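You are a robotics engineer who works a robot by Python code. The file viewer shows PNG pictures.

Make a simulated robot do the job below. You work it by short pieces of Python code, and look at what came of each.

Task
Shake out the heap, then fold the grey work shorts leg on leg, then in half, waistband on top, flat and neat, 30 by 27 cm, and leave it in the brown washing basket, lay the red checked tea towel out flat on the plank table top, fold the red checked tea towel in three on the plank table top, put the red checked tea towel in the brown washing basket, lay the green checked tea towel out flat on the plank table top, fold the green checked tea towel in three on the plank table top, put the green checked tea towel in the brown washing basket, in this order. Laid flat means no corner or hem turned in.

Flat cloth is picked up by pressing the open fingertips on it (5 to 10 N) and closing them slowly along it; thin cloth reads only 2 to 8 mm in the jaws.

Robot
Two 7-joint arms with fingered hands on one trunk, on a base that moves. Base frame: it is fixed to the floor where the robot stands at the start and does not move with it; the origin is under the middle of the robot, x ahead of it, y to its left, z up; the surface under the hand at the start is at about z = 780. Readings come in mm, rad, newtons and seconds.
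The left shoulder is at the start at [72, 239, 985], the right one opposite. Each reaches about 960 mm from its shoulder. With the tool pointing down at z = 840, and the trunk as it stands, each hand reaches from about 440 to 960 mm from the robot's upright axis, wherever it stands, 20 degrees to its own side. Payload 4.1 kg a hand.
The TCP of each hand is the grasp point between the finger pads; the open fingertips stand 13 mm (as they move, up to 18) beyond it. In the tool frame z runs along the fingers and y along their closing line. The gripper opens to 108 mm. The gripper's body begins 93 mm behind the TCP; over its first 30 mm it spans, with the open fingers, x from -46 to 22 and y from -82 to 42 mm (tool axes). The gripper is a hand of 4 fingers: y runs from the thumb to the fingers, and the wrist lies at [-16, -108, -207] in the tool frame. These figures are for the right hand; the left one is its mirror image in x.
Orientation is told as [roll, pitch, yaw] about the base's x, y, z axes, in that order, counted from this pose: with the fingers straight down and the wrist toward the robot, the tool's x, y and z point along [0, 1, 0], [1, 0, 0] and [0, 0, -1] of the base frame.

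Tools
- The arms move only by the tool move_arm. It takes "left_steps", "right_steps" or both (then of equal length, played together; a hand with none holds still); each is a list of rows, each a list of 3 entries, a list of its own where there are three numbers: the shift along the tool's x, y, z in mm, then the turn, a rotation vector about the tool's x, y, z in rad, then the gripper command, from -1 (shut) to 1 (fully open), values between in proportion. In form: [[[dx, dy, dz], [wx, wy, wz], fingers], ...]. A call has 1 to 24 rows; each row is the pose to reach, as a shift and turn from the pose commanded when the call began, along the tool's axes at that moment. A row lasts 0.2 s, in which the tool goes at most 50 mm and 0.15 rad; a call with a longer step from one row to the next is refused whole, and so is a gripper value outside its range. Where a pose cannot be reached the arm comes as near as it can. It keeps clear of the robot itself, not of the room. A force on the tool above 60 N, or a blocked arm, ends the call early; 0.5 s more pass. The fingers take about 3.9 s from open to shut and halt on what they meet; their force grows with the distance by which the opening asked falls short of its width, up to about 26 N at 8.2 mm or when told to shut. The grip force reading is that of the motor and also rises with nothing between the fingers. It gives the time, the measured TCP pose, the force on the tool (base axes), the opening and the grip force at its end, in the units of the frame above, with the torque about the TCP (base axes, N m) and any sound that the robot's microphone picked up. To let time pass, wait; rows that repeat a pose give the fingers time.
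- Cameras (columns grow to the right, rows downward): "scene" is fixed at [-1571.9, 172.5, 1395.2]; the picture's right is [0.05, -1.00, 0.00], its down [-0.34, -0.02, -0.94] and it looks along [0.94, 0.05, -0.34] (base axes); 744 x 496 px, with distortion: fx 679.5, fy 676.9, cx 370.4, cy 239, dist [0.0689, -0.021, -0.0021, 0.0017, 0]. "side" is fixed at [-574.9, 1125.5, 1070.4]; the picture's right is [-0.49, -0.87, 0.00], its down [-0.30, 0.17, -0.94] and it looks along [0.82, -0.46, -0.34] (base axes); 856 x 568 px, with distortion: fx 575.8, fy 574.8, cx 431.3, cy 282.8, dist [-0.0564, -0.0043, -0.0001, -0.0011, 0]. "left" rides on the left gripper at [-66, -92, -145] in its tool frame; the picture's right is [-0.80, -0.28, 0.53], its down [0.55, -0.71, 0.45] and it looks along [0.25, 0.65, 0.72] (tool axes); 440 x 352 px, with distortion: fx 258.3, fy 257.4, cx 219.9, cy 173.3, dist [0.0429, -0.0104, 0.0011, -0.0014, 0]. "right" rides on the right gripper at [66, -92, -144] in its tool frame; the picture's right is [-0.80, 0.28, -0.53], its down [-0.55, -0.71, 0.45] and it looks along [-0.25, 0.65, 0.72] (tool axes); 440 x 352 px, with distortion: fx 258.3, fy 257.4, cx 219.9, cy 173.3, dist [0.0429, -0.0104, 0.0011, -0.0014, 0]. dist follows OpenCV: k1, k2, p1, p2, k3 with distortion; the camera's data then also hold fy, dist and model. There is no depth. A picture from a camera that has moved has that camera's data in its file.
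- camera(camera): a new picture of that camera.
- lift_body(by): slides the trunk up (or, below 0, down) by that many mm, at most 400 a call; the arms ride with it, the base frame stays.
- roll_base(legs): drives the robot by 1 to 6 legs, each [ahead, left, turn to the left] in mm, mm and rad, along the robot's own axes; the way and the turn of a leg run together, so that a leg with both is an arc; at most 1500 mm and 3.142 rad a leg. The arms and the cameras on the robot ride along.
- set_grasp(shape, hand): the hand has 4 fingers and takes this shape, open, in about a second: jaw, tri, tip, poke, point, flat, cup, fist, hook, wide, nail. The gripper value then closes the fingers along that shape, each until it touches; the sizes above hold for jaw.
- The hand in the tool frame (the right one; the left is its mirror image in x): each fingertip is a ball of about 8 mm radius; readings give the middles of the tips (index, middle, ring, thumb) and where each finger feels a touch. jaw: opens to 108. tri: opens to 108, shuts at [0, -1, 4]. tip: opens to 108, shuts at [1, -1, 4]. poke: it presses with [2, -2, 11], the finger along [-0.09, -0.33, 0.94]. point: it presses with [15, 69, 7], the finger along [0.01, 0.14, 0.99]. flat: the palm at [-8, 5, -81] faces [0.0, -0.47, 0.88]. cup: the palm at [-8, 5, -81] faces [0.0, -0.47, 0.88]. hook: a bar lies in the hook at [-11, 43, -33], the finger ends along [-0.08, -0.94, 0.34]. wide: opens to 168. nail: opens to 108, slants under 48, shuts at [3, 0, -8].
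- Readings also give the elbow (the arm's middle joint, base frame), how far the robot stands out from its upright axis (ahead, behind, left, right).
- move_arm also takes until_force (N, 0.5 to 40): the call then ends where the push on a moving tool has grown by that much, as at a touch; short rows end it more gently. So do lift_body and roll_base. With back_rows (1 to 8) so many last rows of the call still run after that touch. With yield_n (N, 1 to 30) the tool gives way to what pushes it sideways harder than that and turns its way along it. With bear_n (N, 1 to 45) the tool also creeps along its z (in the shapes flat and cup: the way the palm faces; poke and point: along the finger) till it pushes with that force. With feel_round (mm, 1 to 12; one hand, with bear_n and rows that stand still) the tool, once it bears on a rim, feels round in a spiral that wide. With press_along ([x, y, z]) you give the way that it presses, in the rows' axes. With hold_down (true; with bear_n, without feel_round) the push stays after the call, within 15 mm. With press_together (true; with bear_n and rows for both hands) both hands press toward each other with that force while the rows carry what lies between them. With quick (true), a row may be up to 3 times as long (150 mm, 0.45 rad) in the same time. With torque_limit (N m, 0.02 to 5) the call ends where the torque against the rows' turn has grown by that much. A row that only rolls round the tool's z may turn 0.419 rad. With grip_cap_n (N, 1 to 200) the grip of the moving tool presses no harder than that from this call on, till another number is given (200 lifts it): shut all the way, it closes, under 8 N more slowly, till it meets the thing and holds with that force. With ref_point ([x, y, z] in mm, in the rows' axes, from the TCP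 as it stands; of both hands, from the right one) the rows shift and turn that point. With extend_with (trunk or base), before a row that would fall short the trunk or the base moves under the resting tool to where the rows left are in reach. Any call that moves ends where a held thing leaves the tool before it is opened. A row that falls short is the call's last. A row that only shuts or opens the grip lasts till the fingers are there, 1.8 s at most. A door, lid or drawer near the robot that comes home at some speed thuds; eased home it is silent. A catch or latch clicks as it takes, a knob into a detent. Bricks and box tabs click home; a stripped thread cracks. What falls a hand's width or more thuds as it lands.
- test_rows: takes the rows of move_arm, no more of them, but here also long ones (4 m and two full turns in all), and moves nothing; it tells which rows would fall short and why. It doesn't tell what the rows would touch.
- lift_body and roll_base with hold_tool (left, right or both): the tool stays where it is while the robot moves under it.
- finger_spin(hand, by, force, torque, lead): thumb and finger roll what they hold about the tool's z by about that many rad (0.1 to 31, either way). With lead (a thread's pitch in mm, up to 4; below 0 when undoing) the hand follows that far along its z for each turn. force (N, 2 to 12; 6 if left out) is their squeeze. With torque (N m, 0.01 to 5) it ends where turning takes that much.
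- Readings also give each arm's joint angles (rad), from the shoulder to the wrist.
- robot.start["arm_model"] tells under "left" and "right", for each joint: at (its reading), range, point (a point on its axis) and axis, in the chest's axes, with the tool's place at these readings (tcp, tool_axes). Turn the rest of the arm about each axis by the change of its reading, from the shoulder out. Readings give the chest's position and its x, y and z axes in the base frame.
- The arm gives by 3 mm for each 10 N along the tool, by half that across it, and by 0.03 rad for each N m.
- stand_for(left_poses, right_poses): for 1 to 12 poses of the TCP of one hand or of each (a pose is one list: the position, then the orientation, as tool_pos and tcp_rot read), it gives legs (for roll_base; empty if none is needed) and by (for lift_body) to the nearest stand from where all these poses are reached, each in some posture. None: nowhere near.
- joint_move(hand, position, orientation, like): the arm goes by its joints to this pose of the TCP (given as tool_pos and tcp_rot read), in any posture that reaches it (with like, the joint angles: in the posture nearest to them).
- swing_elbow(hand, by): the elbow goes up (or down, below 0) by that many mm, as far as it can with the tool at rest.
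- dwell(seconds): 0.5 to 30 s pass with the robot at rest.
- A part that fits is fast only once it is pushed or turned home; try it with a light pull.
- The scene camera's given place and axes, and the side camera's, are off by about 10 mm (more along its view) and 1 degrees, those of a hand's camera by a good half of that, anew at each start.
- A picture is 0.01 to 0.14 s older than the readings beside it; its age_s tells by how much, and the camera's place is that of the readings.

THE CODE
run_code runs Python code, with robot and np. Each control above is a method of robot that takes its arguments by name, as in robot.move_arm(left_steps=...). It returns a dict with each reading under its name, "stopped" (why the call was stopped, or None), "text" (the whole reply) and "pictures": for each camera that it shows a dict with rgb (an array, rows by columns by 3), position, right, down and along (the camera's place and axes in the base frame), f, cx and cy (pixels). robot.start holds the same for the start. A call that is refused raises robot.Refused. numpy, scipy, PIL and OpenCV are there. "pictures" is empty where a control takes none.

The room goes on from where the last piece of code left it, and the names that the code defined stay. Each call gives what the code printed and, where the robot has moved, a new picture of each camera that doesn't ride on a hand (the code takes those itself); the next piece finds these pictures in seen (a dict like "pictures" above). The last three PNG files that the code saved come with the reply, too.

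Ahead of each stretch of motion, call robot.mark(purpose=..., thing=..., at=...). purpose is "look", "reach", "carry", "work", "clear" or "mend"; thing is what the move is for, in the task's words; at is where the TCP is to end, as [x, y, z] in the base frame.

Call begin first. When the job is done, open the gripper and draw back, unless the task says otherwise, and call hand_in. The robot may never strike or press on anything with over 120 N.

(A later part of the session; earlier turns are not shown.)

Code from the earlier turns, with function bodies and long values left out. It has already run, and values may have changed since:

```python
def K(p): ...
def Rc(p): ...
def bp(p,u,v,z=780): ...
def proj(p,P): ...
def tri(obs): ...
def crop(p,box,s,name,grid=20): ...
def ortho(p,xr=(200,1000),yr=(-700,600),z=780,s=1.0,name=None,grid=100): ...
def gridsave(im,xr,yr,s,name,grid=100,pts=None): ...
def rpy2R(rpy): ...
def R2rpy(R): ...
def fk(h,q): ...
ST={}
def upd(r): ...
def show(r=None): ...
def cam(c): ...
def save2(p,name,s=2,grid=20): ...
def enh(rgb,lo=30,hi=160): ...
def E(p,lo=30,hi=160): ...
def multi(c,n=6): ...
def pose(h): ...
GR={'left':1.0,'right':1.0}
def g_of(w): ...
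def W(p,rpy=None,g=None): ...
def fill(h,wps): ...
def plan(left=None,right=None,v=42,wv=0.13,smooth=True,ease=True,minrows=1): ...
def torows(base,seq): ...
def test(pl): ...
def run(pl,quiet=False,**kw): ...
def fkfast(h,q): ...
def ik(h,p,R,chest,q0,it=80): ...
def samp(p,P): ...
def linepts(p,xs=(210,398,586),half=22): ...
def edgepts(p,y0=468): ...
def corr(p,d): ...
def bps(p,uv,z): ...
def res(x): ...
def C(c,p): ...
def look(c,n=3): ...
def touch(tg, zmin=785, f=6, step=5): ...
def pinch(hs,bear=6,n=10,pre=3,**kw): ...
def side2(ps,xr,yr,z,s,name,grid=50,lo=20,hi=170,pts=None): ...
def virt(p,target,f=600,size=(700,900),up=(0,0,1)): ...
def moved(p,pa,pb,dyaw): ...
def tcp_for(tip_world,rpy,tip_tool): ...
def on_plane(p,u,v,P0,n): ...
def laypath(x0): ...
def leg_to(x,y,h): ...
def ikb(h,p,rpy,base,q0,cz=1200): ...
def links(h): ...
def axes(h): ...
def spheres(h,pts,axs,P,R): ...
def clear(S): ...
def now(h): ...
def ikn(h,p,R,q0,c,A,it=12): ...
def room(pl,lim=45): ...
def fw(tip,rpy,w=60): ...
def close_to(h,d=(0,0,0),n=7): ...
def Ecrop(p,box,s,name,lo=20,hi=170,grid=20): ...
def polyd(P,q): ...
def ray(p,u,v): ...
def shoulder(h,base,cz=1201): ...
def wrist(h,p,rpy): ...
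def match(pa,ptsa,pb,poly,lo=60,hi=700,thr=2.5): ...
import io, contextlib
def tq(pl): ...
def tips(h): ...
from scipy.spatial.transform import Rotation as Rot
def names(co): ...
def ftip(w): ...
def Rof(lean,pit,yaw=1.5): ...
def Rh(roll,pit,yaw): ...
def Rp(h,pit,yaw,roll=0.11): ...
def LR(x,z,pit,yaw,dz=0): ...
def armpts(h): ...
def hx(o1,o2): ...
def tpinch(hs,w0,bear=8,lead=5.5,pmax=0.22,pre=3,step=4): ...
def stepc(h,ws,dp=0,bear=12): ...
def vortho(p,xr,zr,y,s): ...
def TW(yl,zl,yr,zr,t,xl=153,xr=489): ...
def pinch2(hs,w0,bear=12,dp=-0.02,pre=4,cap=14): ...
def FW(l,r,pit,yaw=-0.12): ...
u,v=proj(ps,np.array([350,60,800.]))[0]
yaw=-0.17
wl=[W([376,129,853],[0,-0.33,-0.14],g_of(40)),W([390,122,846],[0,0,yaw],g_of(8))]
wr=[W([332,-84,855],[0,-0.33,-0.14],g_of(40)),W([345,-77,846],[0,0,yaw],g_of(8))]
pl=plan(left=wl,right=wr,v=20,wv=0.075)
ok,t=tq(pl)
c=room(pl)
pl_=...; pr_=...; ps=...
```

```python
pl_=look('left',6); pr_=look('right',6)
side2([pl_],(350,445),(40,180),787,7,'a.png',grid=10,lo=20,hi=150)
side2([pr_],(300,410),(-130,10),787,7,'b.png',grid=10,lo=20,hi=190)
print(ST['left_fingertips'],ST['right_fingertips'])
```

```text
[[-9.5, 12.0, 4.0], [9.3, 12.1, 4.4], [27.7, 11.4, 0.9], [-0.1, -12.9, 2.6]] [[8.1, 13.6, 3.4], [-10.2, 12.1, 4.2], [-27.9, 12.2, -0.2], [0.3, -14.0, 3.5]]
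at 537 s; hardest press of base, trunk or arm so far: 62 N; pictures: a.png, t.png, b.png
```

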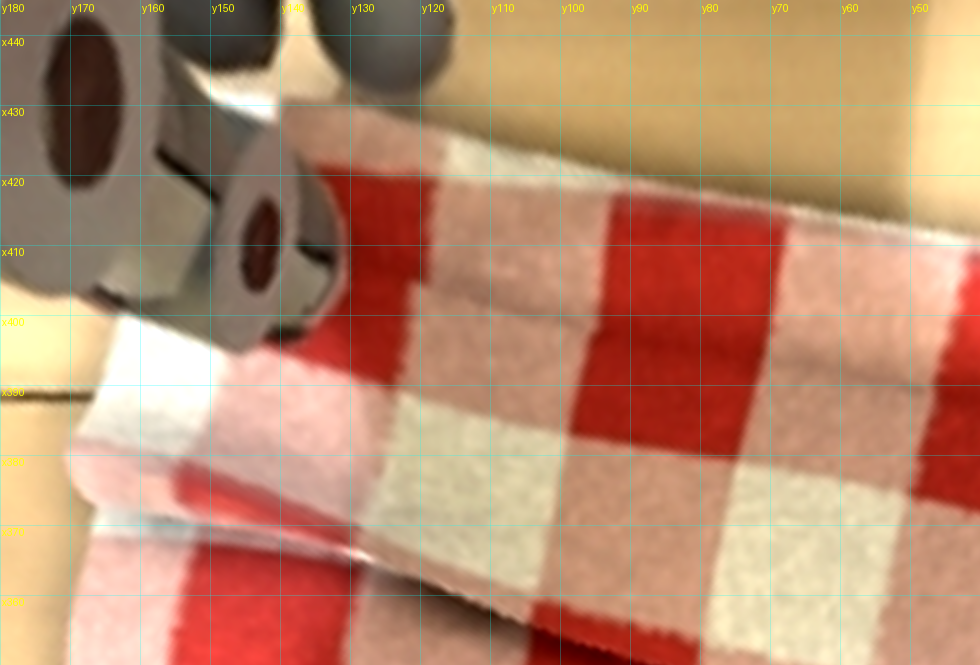

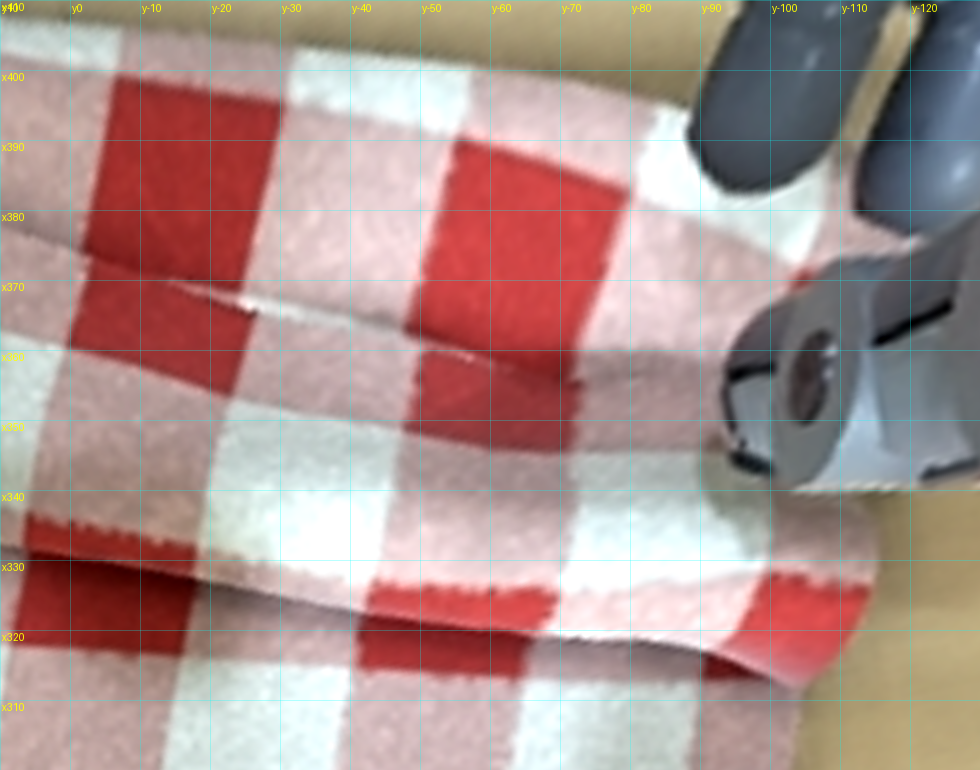

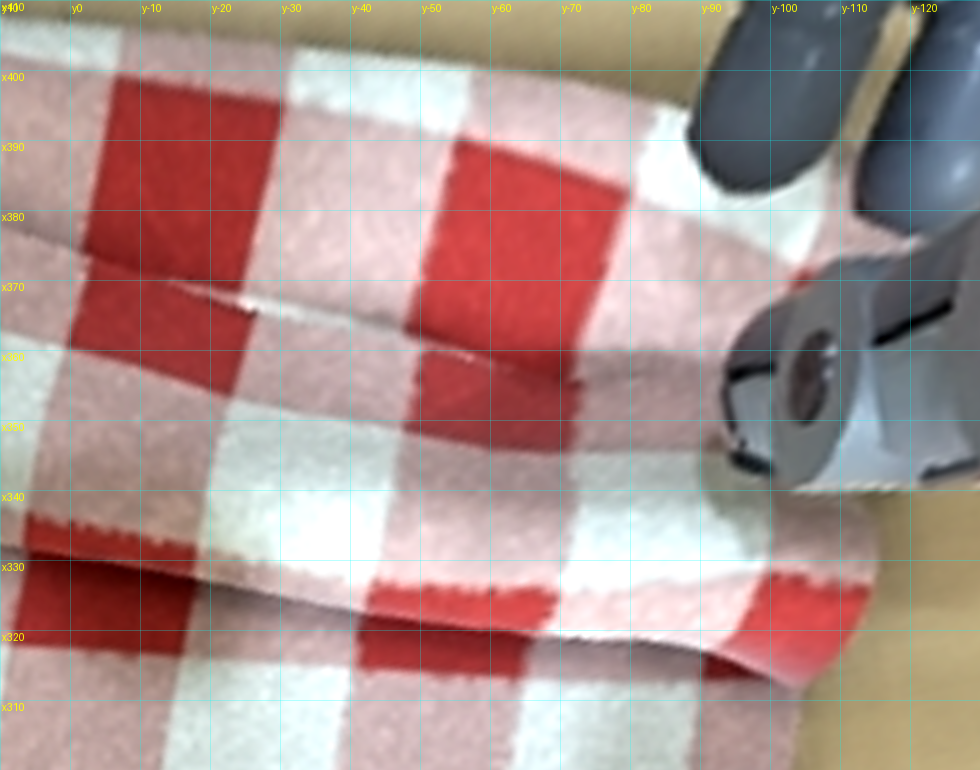

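```python
r=touch({'left':(409,122),'right':(362,-76)},zmin=790,f=5,step=6)
print([l for l in r['text'].split('\n') if 'touch' in l or 'feel' in l])
def spread(hs,ws,w0,bear=7,dp=0,pre=2,k=0.5):
    rows={}
    for h in hs:
        p,R=pose(h);rr=[];seq=[w0]*pre+list(ws)
        for i,w in enumerate(seq):
            f=max(0,i+1-pre)/len(ws)
            Z=Rot.from_euler('z',ST[h+'_tcp_rot'][2]).as_matrix()
            ax=R.T@(Z@np.array([0,dp*f,0])); d=R.T@(Z@np.array([-k*(w-w0),0,0]))
            rr.append([d.round(2).tolist(),ax.round(4).tolist(),g_of(w)])
        rows[h+'_steps']=rr
    r=upd(robot.move_arm(**rows,bear_n=bear))
    for h in hs: GR[h]=g_of(ws[-1])
    show();print([l for l in r['text'].split('\n') if 'touch' in l or 'feel' in l or 'fingertips' in l or 'torque' in l]);return r
pl_=look('left',2); pr_=look('right',2)
Ecrop(pl_,(160,130,400,330),4,'l.png'); Ecrop(pr_,(40,130,280,330),4,'r.png')
```

```text
t 540.0 stopped stopped in row 10 (left hand): the force on the tool changed by as much as was asked; the commanded pose now lies on the row's line, as far along as the tool got base [-297.6, 19.1, 0.008] chest [-292.9, 18.8, 1216.4]
  left [409.2, 122.3, 795.9] [0.0, -0.002, -0.169] F [-0.3, -2.4, 1.4] w 7.4 gf 0.0 elb [153.0, 382.0, 1214.0] q [1.46, 0.68, -2.09, 1.62, 0.49, -0.67, 1.89]
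  right [362.5, -76.3, 795.9] [-0.002, 0.002, -0.171] F [0.8, -0.5, 0.1] w 9.4 gf 0.1 elb [99.0, -375.0, 1060.0] q [0.97, 0.65, -1.4, 1.76, 0.41, -1.35, 1.68]
NOTE ["left joints allow a turn about the tool's z of: [1.745, -0.873]", "right joints allow a turn about the tool's z of: [0.873, -1.222]", 'hardest press of base, trunk or arm so far: 62 N', 'stops so far: 2', "stopped in row 10 (left hand): the force on the tool changed by as much as was asked; the commanded pose now lies on the row's line, as far along as the tool got"]
[]
at 540 s; hardest press of base, trunk or arm so far: 62 N; pictures: scene, side, l.png, r.png
```

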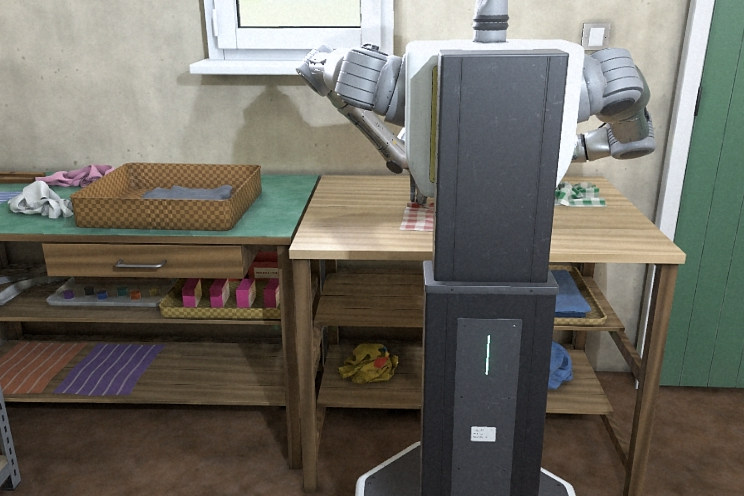

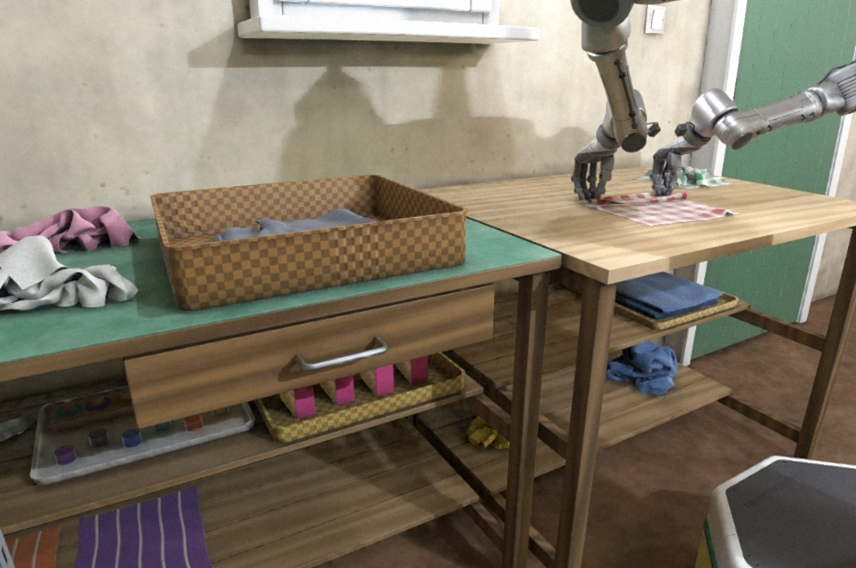

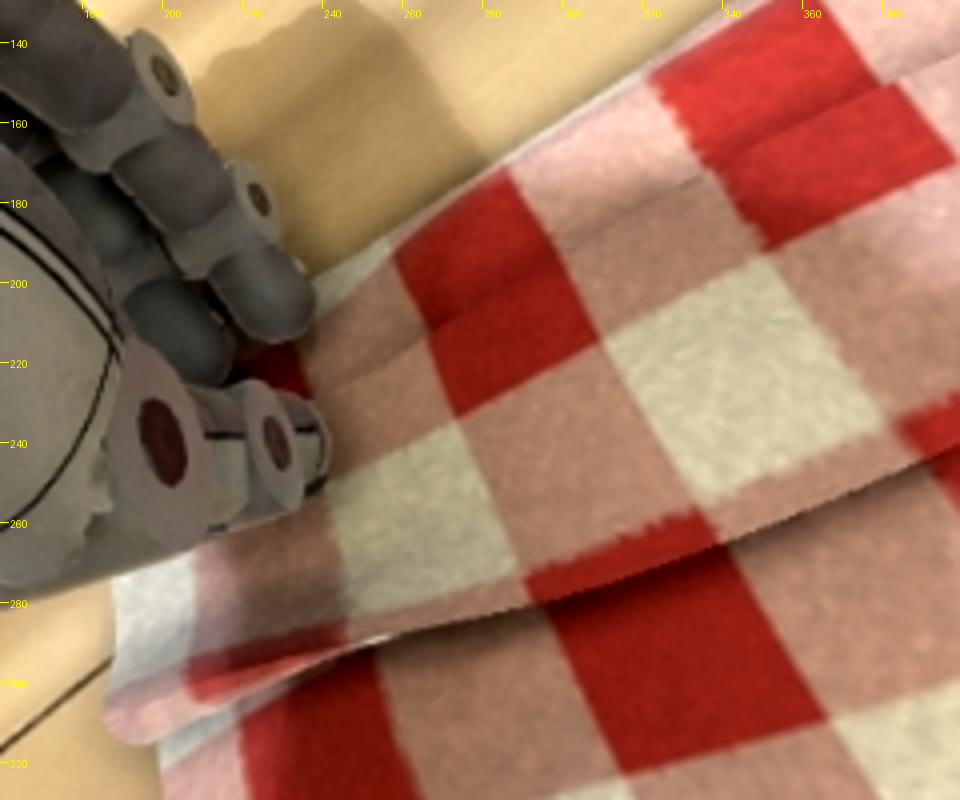

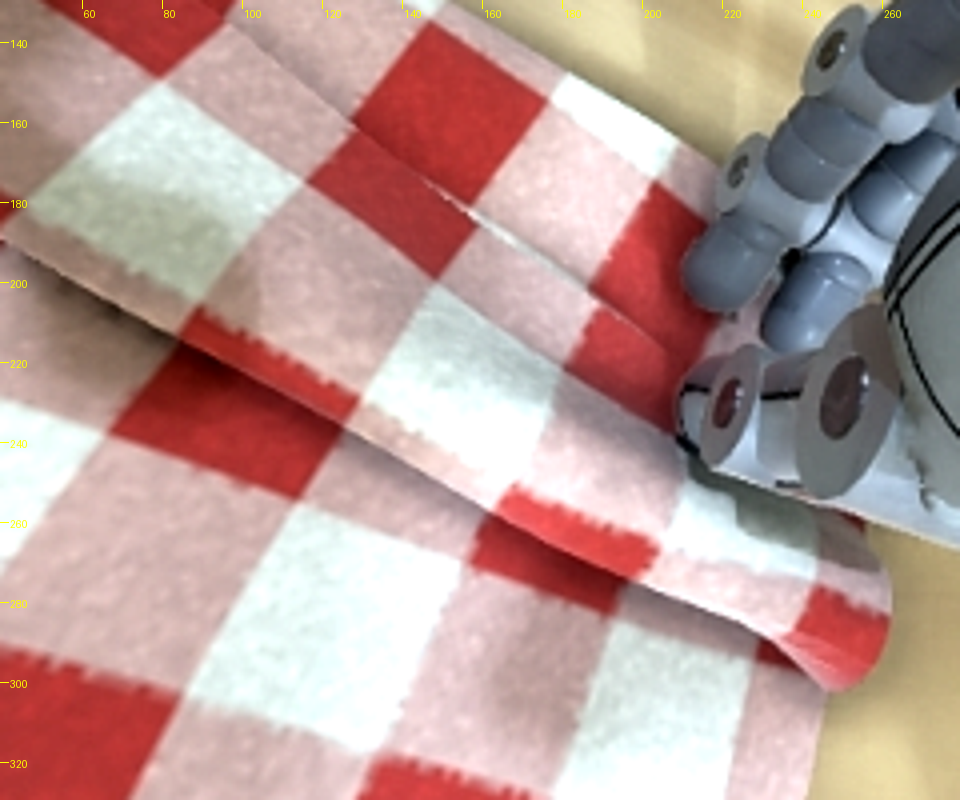

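```python
r=spread(['left','right'],list(np.arange(12,49,4)),8,bear=7,dp=0.0,pre=3)
pl_=look('left',2); pr_=look('right',2)
save2(pl_,'l.png',2); save2(pr_,'r.png',2)
ps=look('side',3);u,v=proj(ps,np.array([350,60,800.]))[0]
Ecrop(ps,(int(u-90),int(v-45),int(u+80),int(v+45)),6,'s.png')
```

```text
t 543.1 stopped None base [-297.6, 19.1, 0.008] chest [-293.9, 18.7, 1216.6]
  left [389.7, 124.7, 794.8] [0.007, 0.002, -0.168] F [4.7, -3.9, 8.3] w 50.6 gf 0.1 elb [150.0, 392.0, 1213.0] q [1.44, 0.7, -2.08, 1.68, 0.46, -0.72, 1.9]
  right [343.3, -72.1, 794.6] [0.0, 0.0, -0.168] F [2.7, 0.8, 7.7] w 45.9 gf 0.1 elb [94.0, -378.0, 1053.0] q [0.95, 0.65, -1.4, 1.82, 0.38, -1.39, 1.7]
['left_torque: [0.46, 0.88, 0.09]', 'left_fingertips: [[-8.3, 31.6, 4.1], [9.1, 31.8, 3.7], [28.2, 31.4, 0.9], [2.9, -35.6, 1.9]]', 'right_torque: [0.07, 0.25, 0.16]', 'right_fingertips: [[9.0, 30.4, 5.2], [-9.8, 30.8, 3.7], [-28.1, 31.7, 0.4], [-2.7, -28.9, 2.4]]']
at 543 s; hardest press of base, trunk or arm so far: 62 N; pictures: scene, side, l.png, r.png, s.png
```

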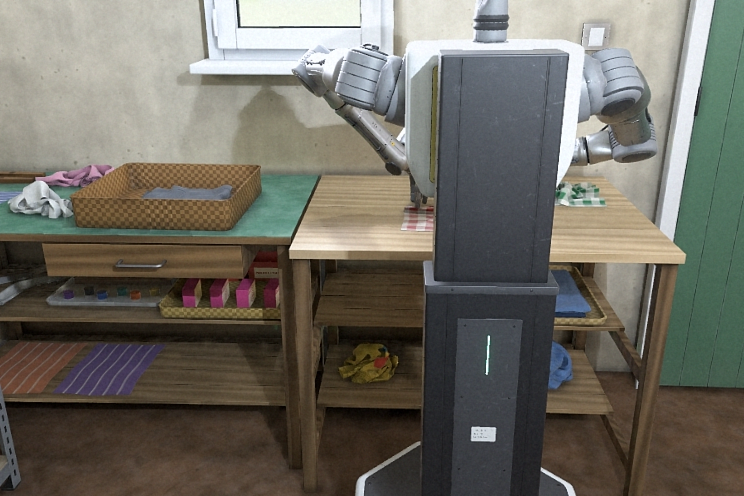

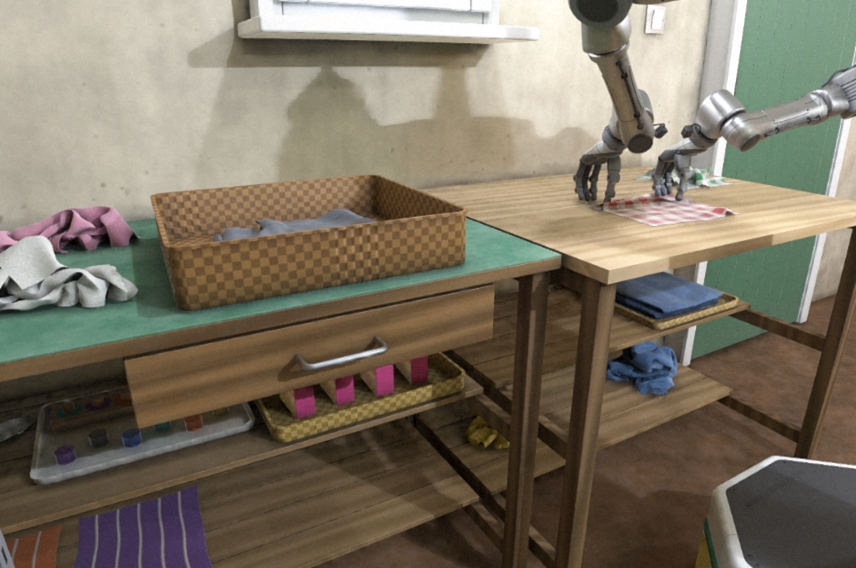

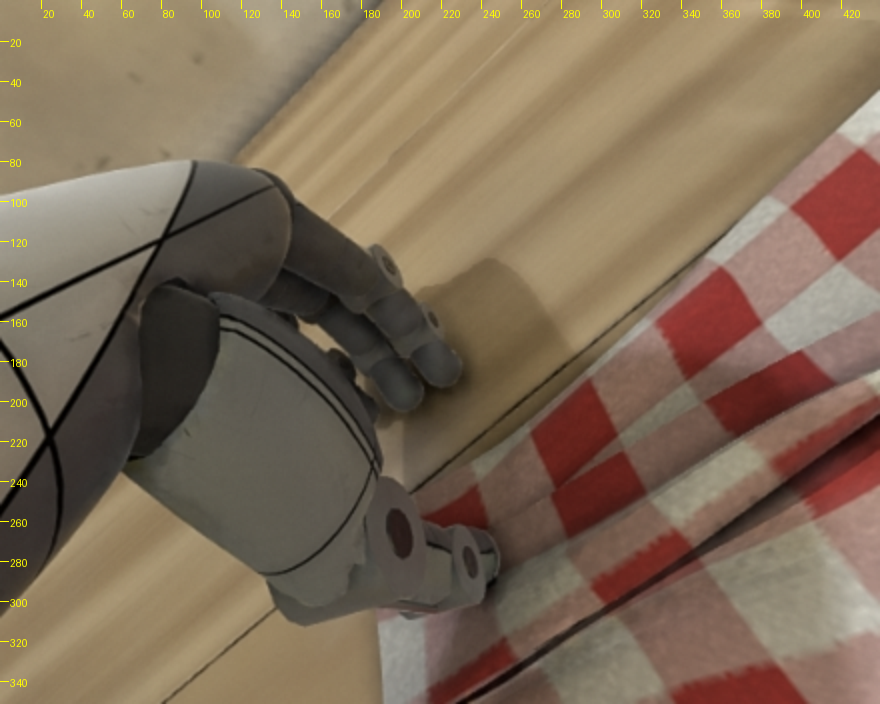

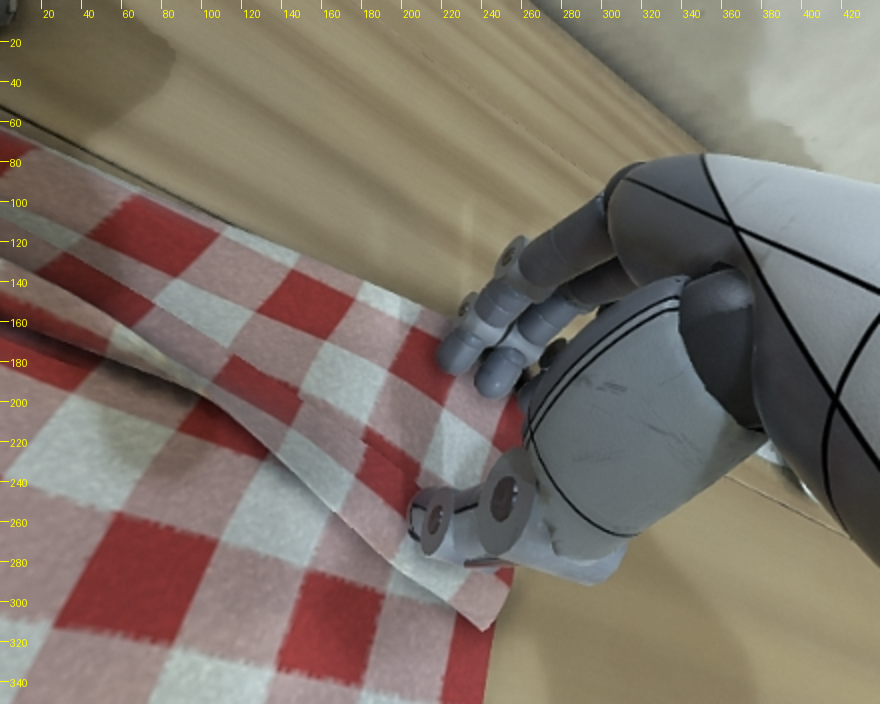

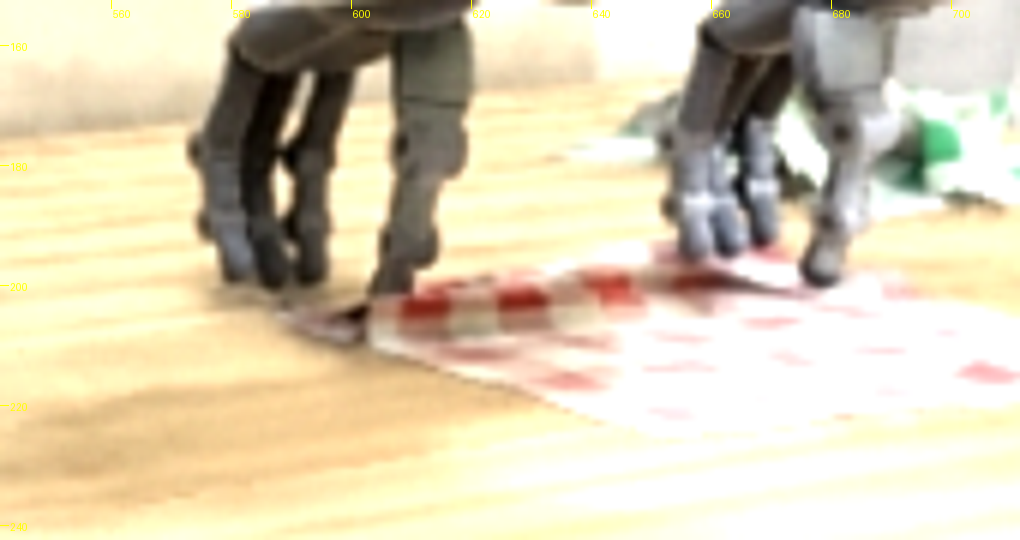

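```python
pl_=look('left',5); pr_=look('right',5)
side2([pl_,pr_],(250,440),(-140,200),787,2.6,'o.png',grid=20)
pc=look('scene',6);ps=look('side',6)
Ecrop(ps,(575,180,745,235),9,'s.png',lo=60,hi=255)
Ecrop(pc,(390,180,445,240),14,'c.png',lo=40,hi=255)
```

```text
at 543 s; hardest press of base, trunk or arm so far: 62 N; pictures: o.png, s.png, c.png
```

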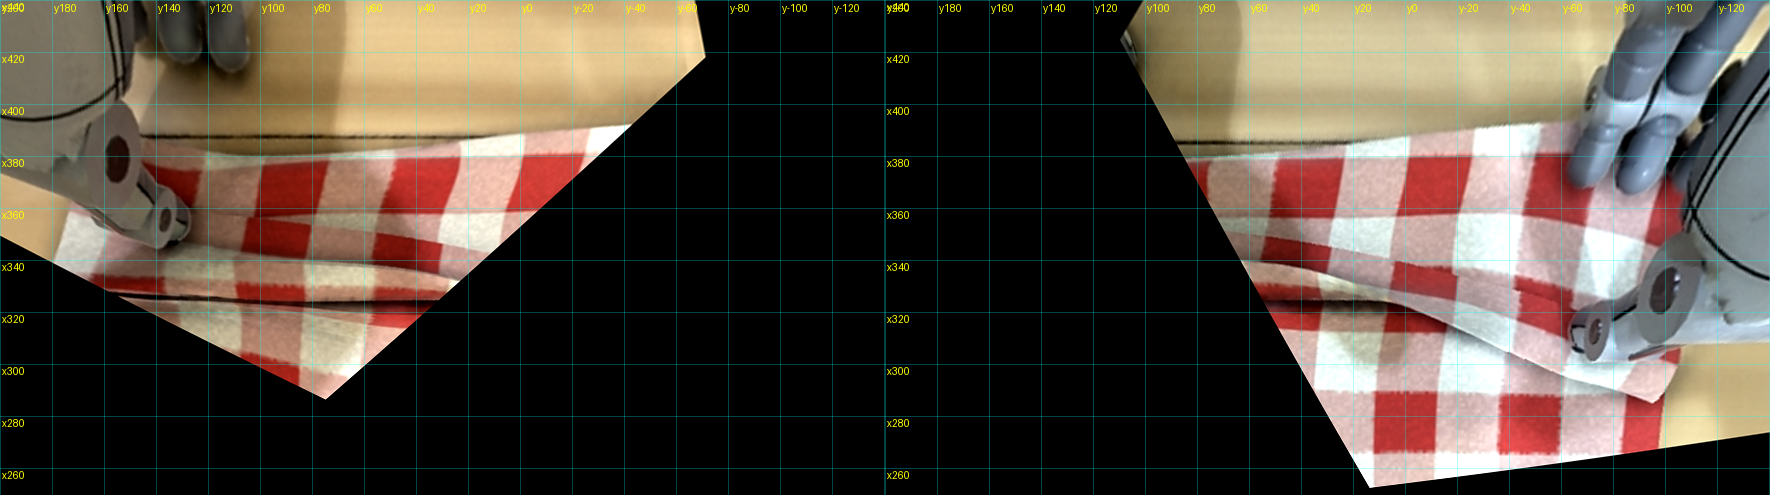

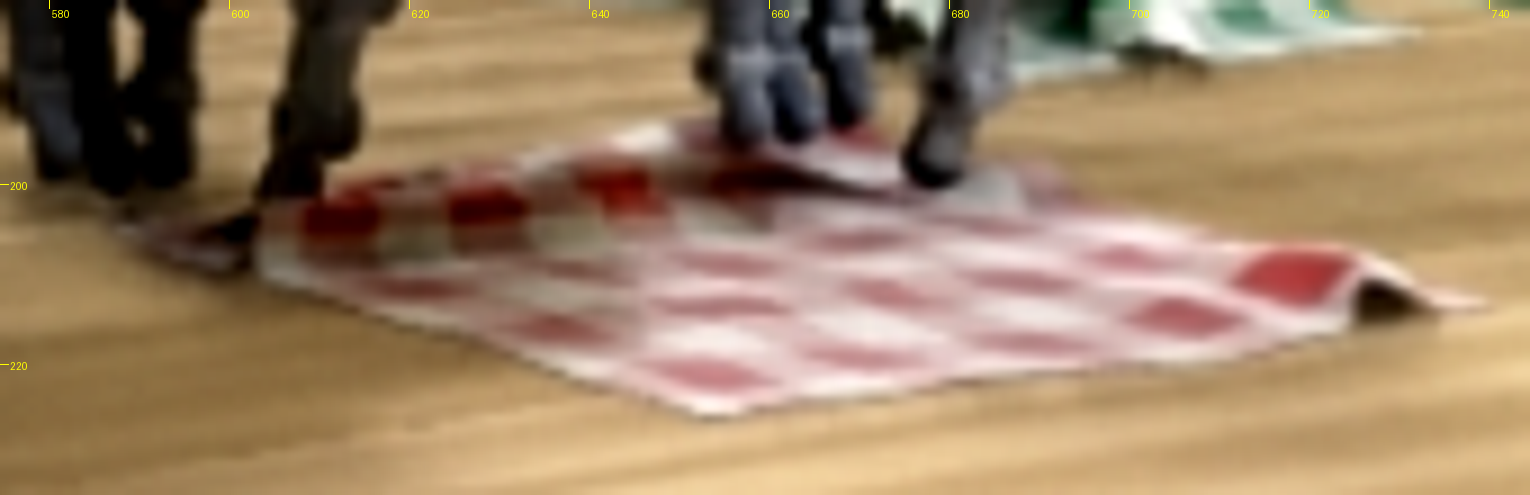

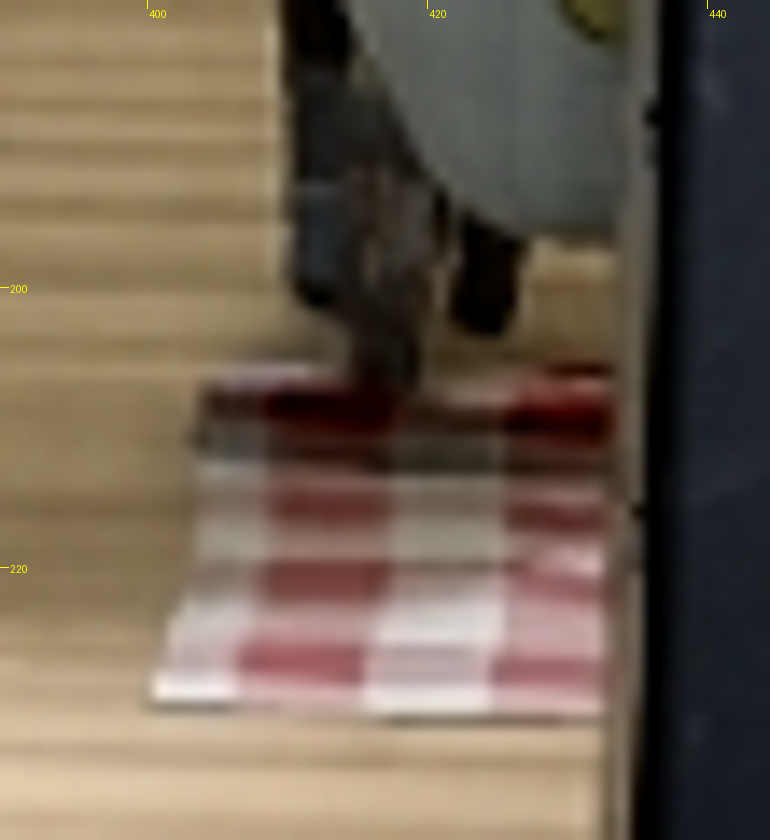

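```python
def dragw(tg,n=8,bear=6,pre=1,dp=0,**kw):
    # tg {hand: world shift (dx,dy)} under pressure, with a pitch change made in the first rows
    rows={}
    for h,d in tg.items():
        p,R=pose(h);rr=[];Z=Rot.from_euler('z',ST[h+'_tcp_rot'][2]).as_matrix()
        for i in range(pre+n):
            f=max(0,i+1-pre)/n; s=f*f*(3-2*f)*0.5+f*0.5
            ax=R.T@(Z@np.array([0,dp*min(1,(i+1)/3),0]))
            rr.append([(R.T@np.r_[np.array(d)*s,0]).round(2).tolist(),ax.round(4).tolist(),GR[h]])
        rows[h+'_steps']=rr
    r=upd(robot.move_arm(**rows,bear_n=bear,**kw));show();return r
robot.mark(purpose='mend',thing='red checked tea towel',at=[432,118,796])
r=dragw({'left':(43,-7)},n=8,bear=6,dp=-0.05,pre=1)
pl_=look('left',3); pr_=look('right',3)
side2([pl_,pr_],(250,450),(-140,200),787,2.6,'o.png',grid=20)
ps=look('side',6)
Ecrop(ps,(565,180,745,235),9,'s.png',lo=60,hi=255)
```

```text
t 545.4 stopped None base [-297.6, 19.1, 0.008] chest [-293.4, 19.0, 1216.5]
  left [431.6, 119.4, 796.5] [0.007, -0.047, -0.166] F [0.7, -1.3, 1.5] w 48.0 gf 0.1 elb [154.0, 379.0, 1200.0] q [1.42, 0.66, -2.05, 1.55, 0.46, -0.67, 1.87]
  right [343.5, -72.1, 794.6] [0.0, 0.0, -0.171] F [2.5, -0.4, 8.4] w 50.4 gf 1.1 elb [94.0, -378.0, 1053.0] q [0.95, 0.65, -1.4, 1.82, 0.38, -1.39, 1.7]
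at 545 s; hardest press of base, trunk or arm so far: 62 N; pictures: scene, side, t.png, o.png, s.png
```

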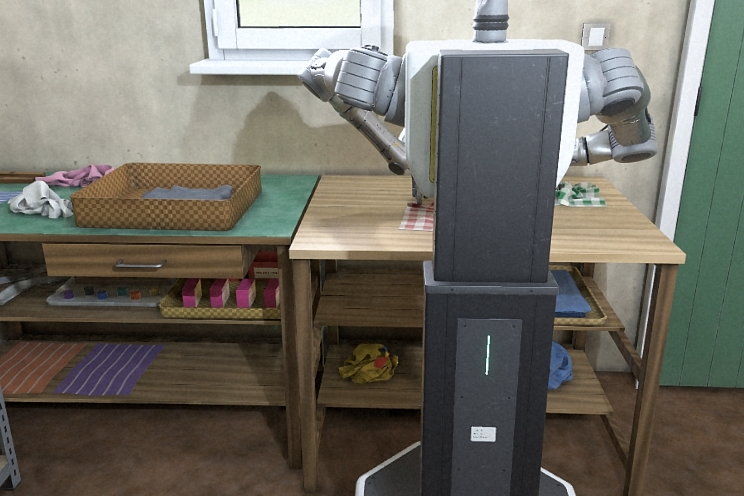

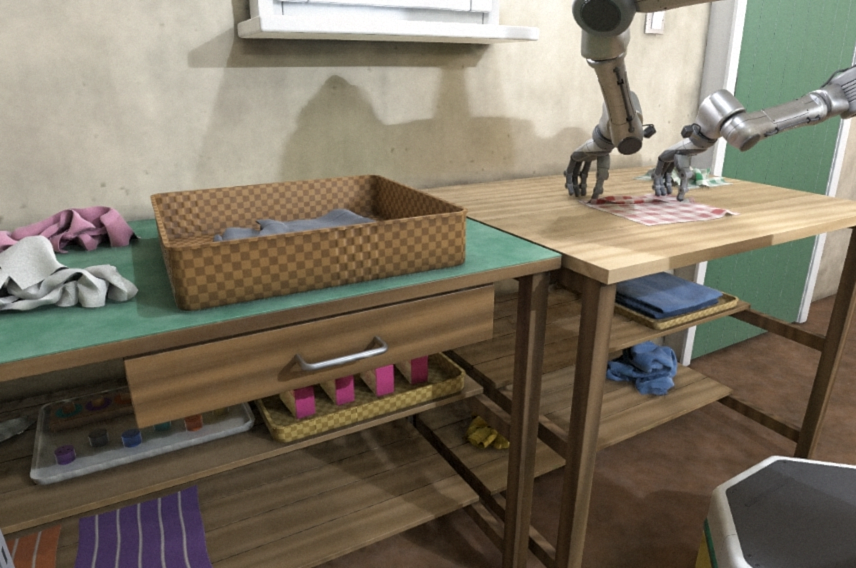

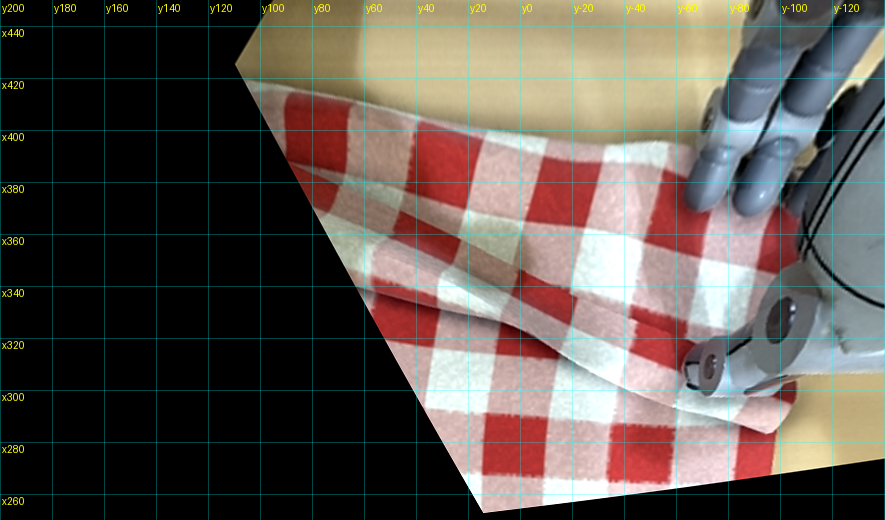

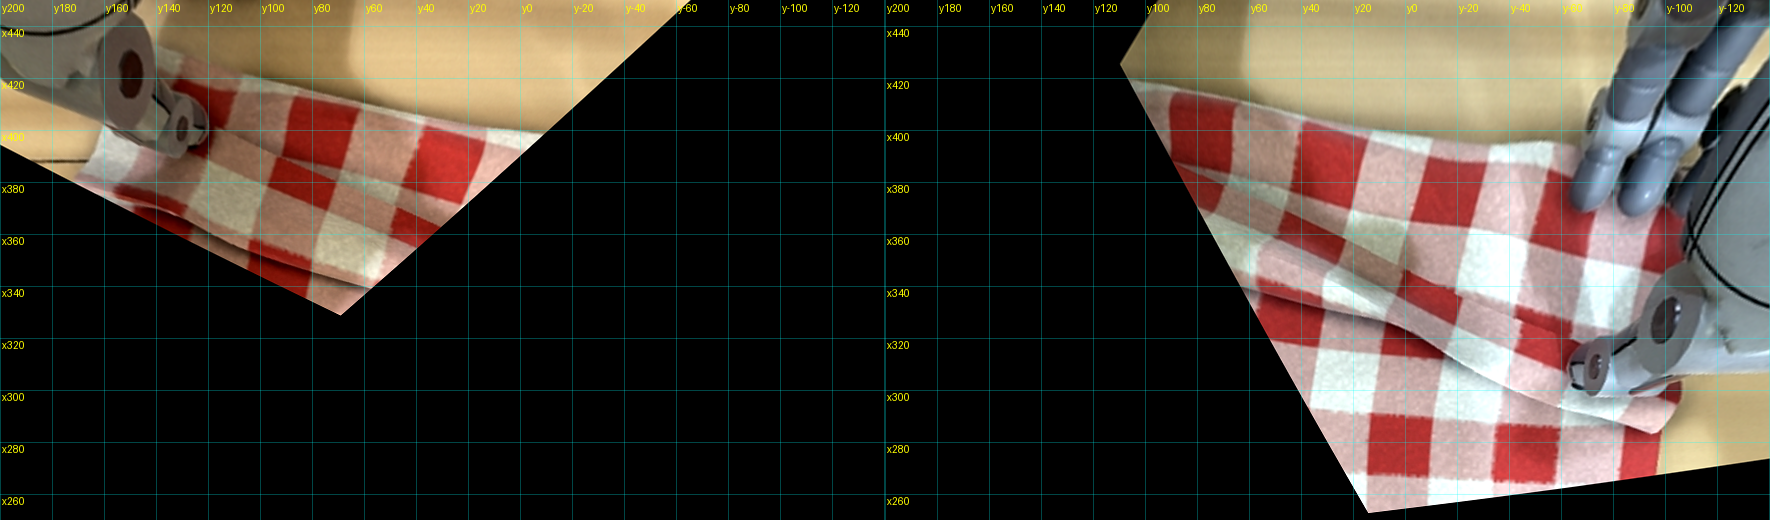

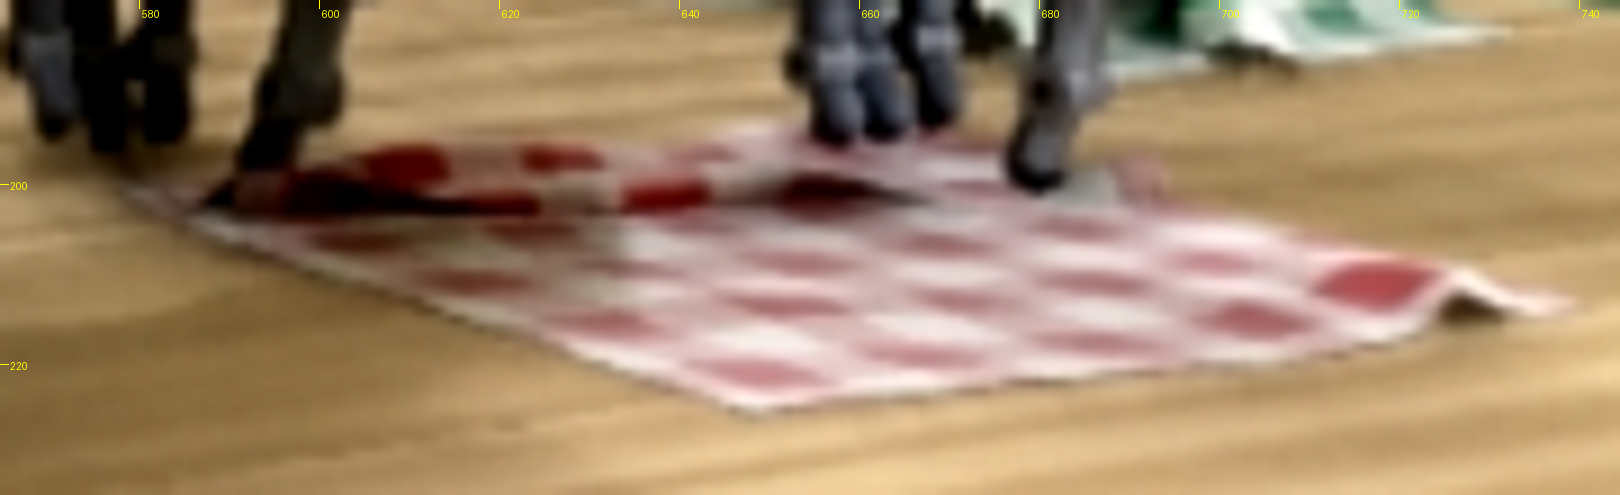

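```python
show()
robot.mark(purpose='mend',thing='red checked tea towel',at=[402,106,830])
wl=[W([428,118,818],[0,-0.03,-0.17],g_of(40)),W([402,108,832],[0,0.02,-0.17],g_of(8))]
pl=plan(left=wl,v=8,minrows=7)
ok,t=tq(pl); print(ok,t)
if ok:
    r=run(pl,quiet=True)
    robot.mark(purpose='mend',thing='red checked tea towel',at=[318,-68,795])
    r=spread(['right'],list(np.arange(52,101,4)),48,bear=7,dp=-0.003,pre=0)
    pl_=look('left',3); pr_=look('right',3)
    side2([pl_,pr_],(220,450),(-140,200),787,2.6,'o.png',grid=20)
    ps=look('side',6)
    Ecrop(ps,(565,180,745,235),9,'s.png',lo=60,hi=255)
```

```text
t 545.4 stopped None base [-297.6, 19.1, 0.008] chest [-293.4, 19.0, 1216.5]
  left [431.6, 119.4, 796.5] [0.007, -0.047, -0.166] F [0.7, -1.3, 1.5] w 48.0 gf 0.1 elb [154.0, 379.0, 1200.0] q [1.42, 0.66, -2.05, 1.55, 0.46, -0.67, 1.87]
  right [343.5, -72.1, 794.6] [0.0, 0.0, -0.171] F [2.5, -0.4, 8.4] w 50.4 gf 1.1 elb [94.0, -378.0, 1053.0] q [0.95, 0.65, -1.4, 1.82, 0.38, -1.39, 1.7]
Traceback (most recent call last):
  File "code237", line 5, in <module>
    ok,t=tq(pl); print(ok,t)
         ~~^^^^
  File "code121", line 5, in tq
    return ok(t), f.getvalue().split('\n')[0][:170]
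           ~~^^^
TypeError: 'bool' object is not callable
at 545 s; hardest press of base, trunk or arm so far: 62 N; pictures: scene, side
```

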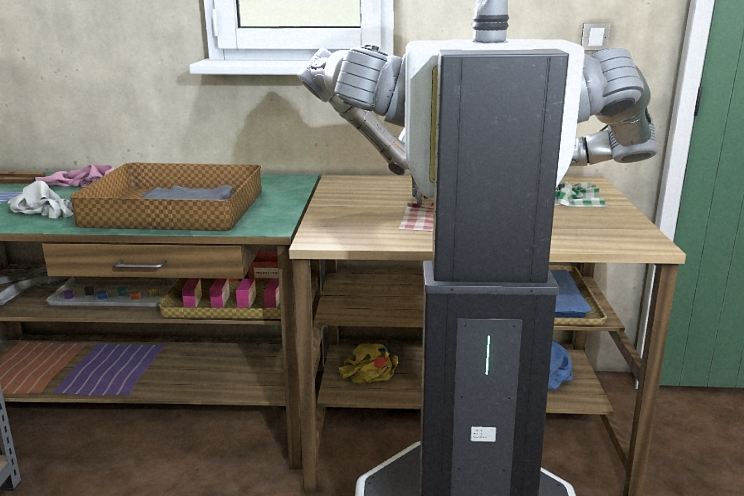

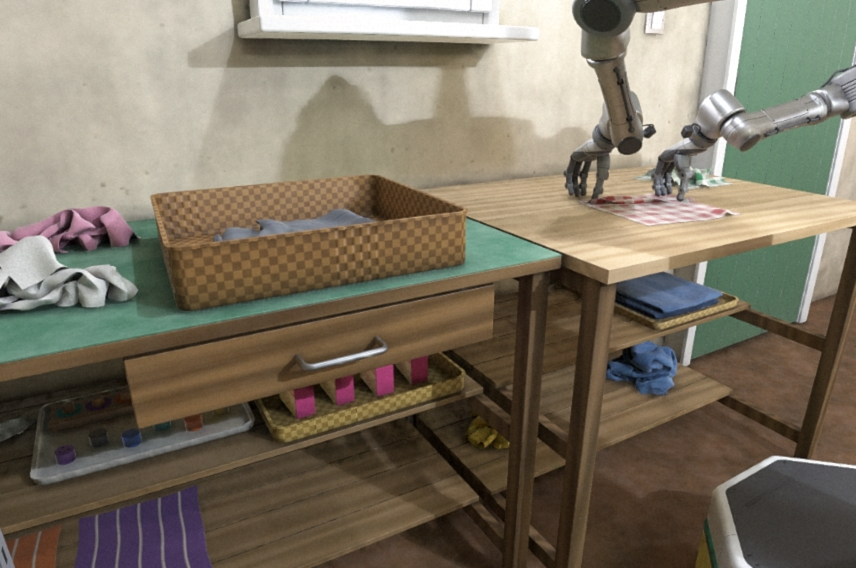

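```python
def tq(pl):
    f=io.StringIO()
    with contextlib.redirect_stdout(f): t=test(pl)
    return ('every row is in reach' in t['text']), f.getvalue().split('\n')[0][:260]
def go(pl,minc=20,**kw):
    good,t=tq(pl); c=room(pl)
    if not good or c<minc:
        print('NOT RUN',t,c); return None
    return run(pl,**kw)
robot.mark(purpose='mend',thing='red checked tea towel',at=[402,108,832])
wl=[W([428,118,818],[0,-0.03,-0.17],g_of(40)),W([402,108,832],[0,0.02,-0.17],g_of(8))]
pl=plan(left=wl,v=8,minrows=7)
r=go(pl,quiet=True)
if r is not None:
    robot.mark(purpose='mend',thing='red checked tea towel',at=[318,-68,795])
    r=spread(['right'],list(np.arange(52,101,4)),48,bear=7,dp=-0.003,pre=0)
    pl_=look('left',3); pr_=look('right',3)
    side2([pl_,pr_],(220,450),(-140,200),787,2.6,'o.png',grid=20)
    ps=look('side',6)
    Ecrop(ps,(565,180,745,235),9,'s.png',lo=60,hi=255)
```

```text
ROOM left {} end q [ 1.53  0.69 -2.08  1.69  0.6  -0.7   1.83]
NOTE ["left joints allow a turn about the tool's z of: [1.92, -2.269]", 'hardest press of base, trunk or arm so far: 62 N', 'stops so far: 2']
t 550.8 stopped None base [-297.6, 19.1, 0.008] chest [-293.4, 18.9, 1216.9]
  left [401.9, 108.2, 831.7] [-0.002, 0.014, -0.173] F [1.8, -0.6, 1.4] w 6.0 gf 0.1 elb [155.0, 380.0, 1243.0] q [1.52, 0.7, -2.07, 1.7, 0.58, -0.7, 1.84]
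  right [317.3, -68.4, 793.2] [-0.002, -0.007, -0.169] F [-1.2, 0.0, 2.9] w 103.4 gf 3.5 elb [86.0, -382.0, 1045.0] q [0.92, 0.66, -1.41, 1.89, 0.34, -1.44, 1.73]
['left_torque: [0.33, 0.57, 0.02]', 'left_fingertips: [[-9.6, 12.1, 3.5], [10.3, 10.3, 3.9], [27.1, 11.5, 1.0], [-0.2, -13.3, 3.4]]', 'right_torque: [0.06, -0.41, 0.13]', 'right_fingertips: [[8.8, 60.1, 4.3], [-9.8, 66.0, 2.6], [-28.0, 57.9, -0.5], [-6.3, -58.2, 2.0]]']
at 551 s; hardest press of base, trunk or arm so far: 62 N; pictures: scene, side, t.png, o.png, s.png
```

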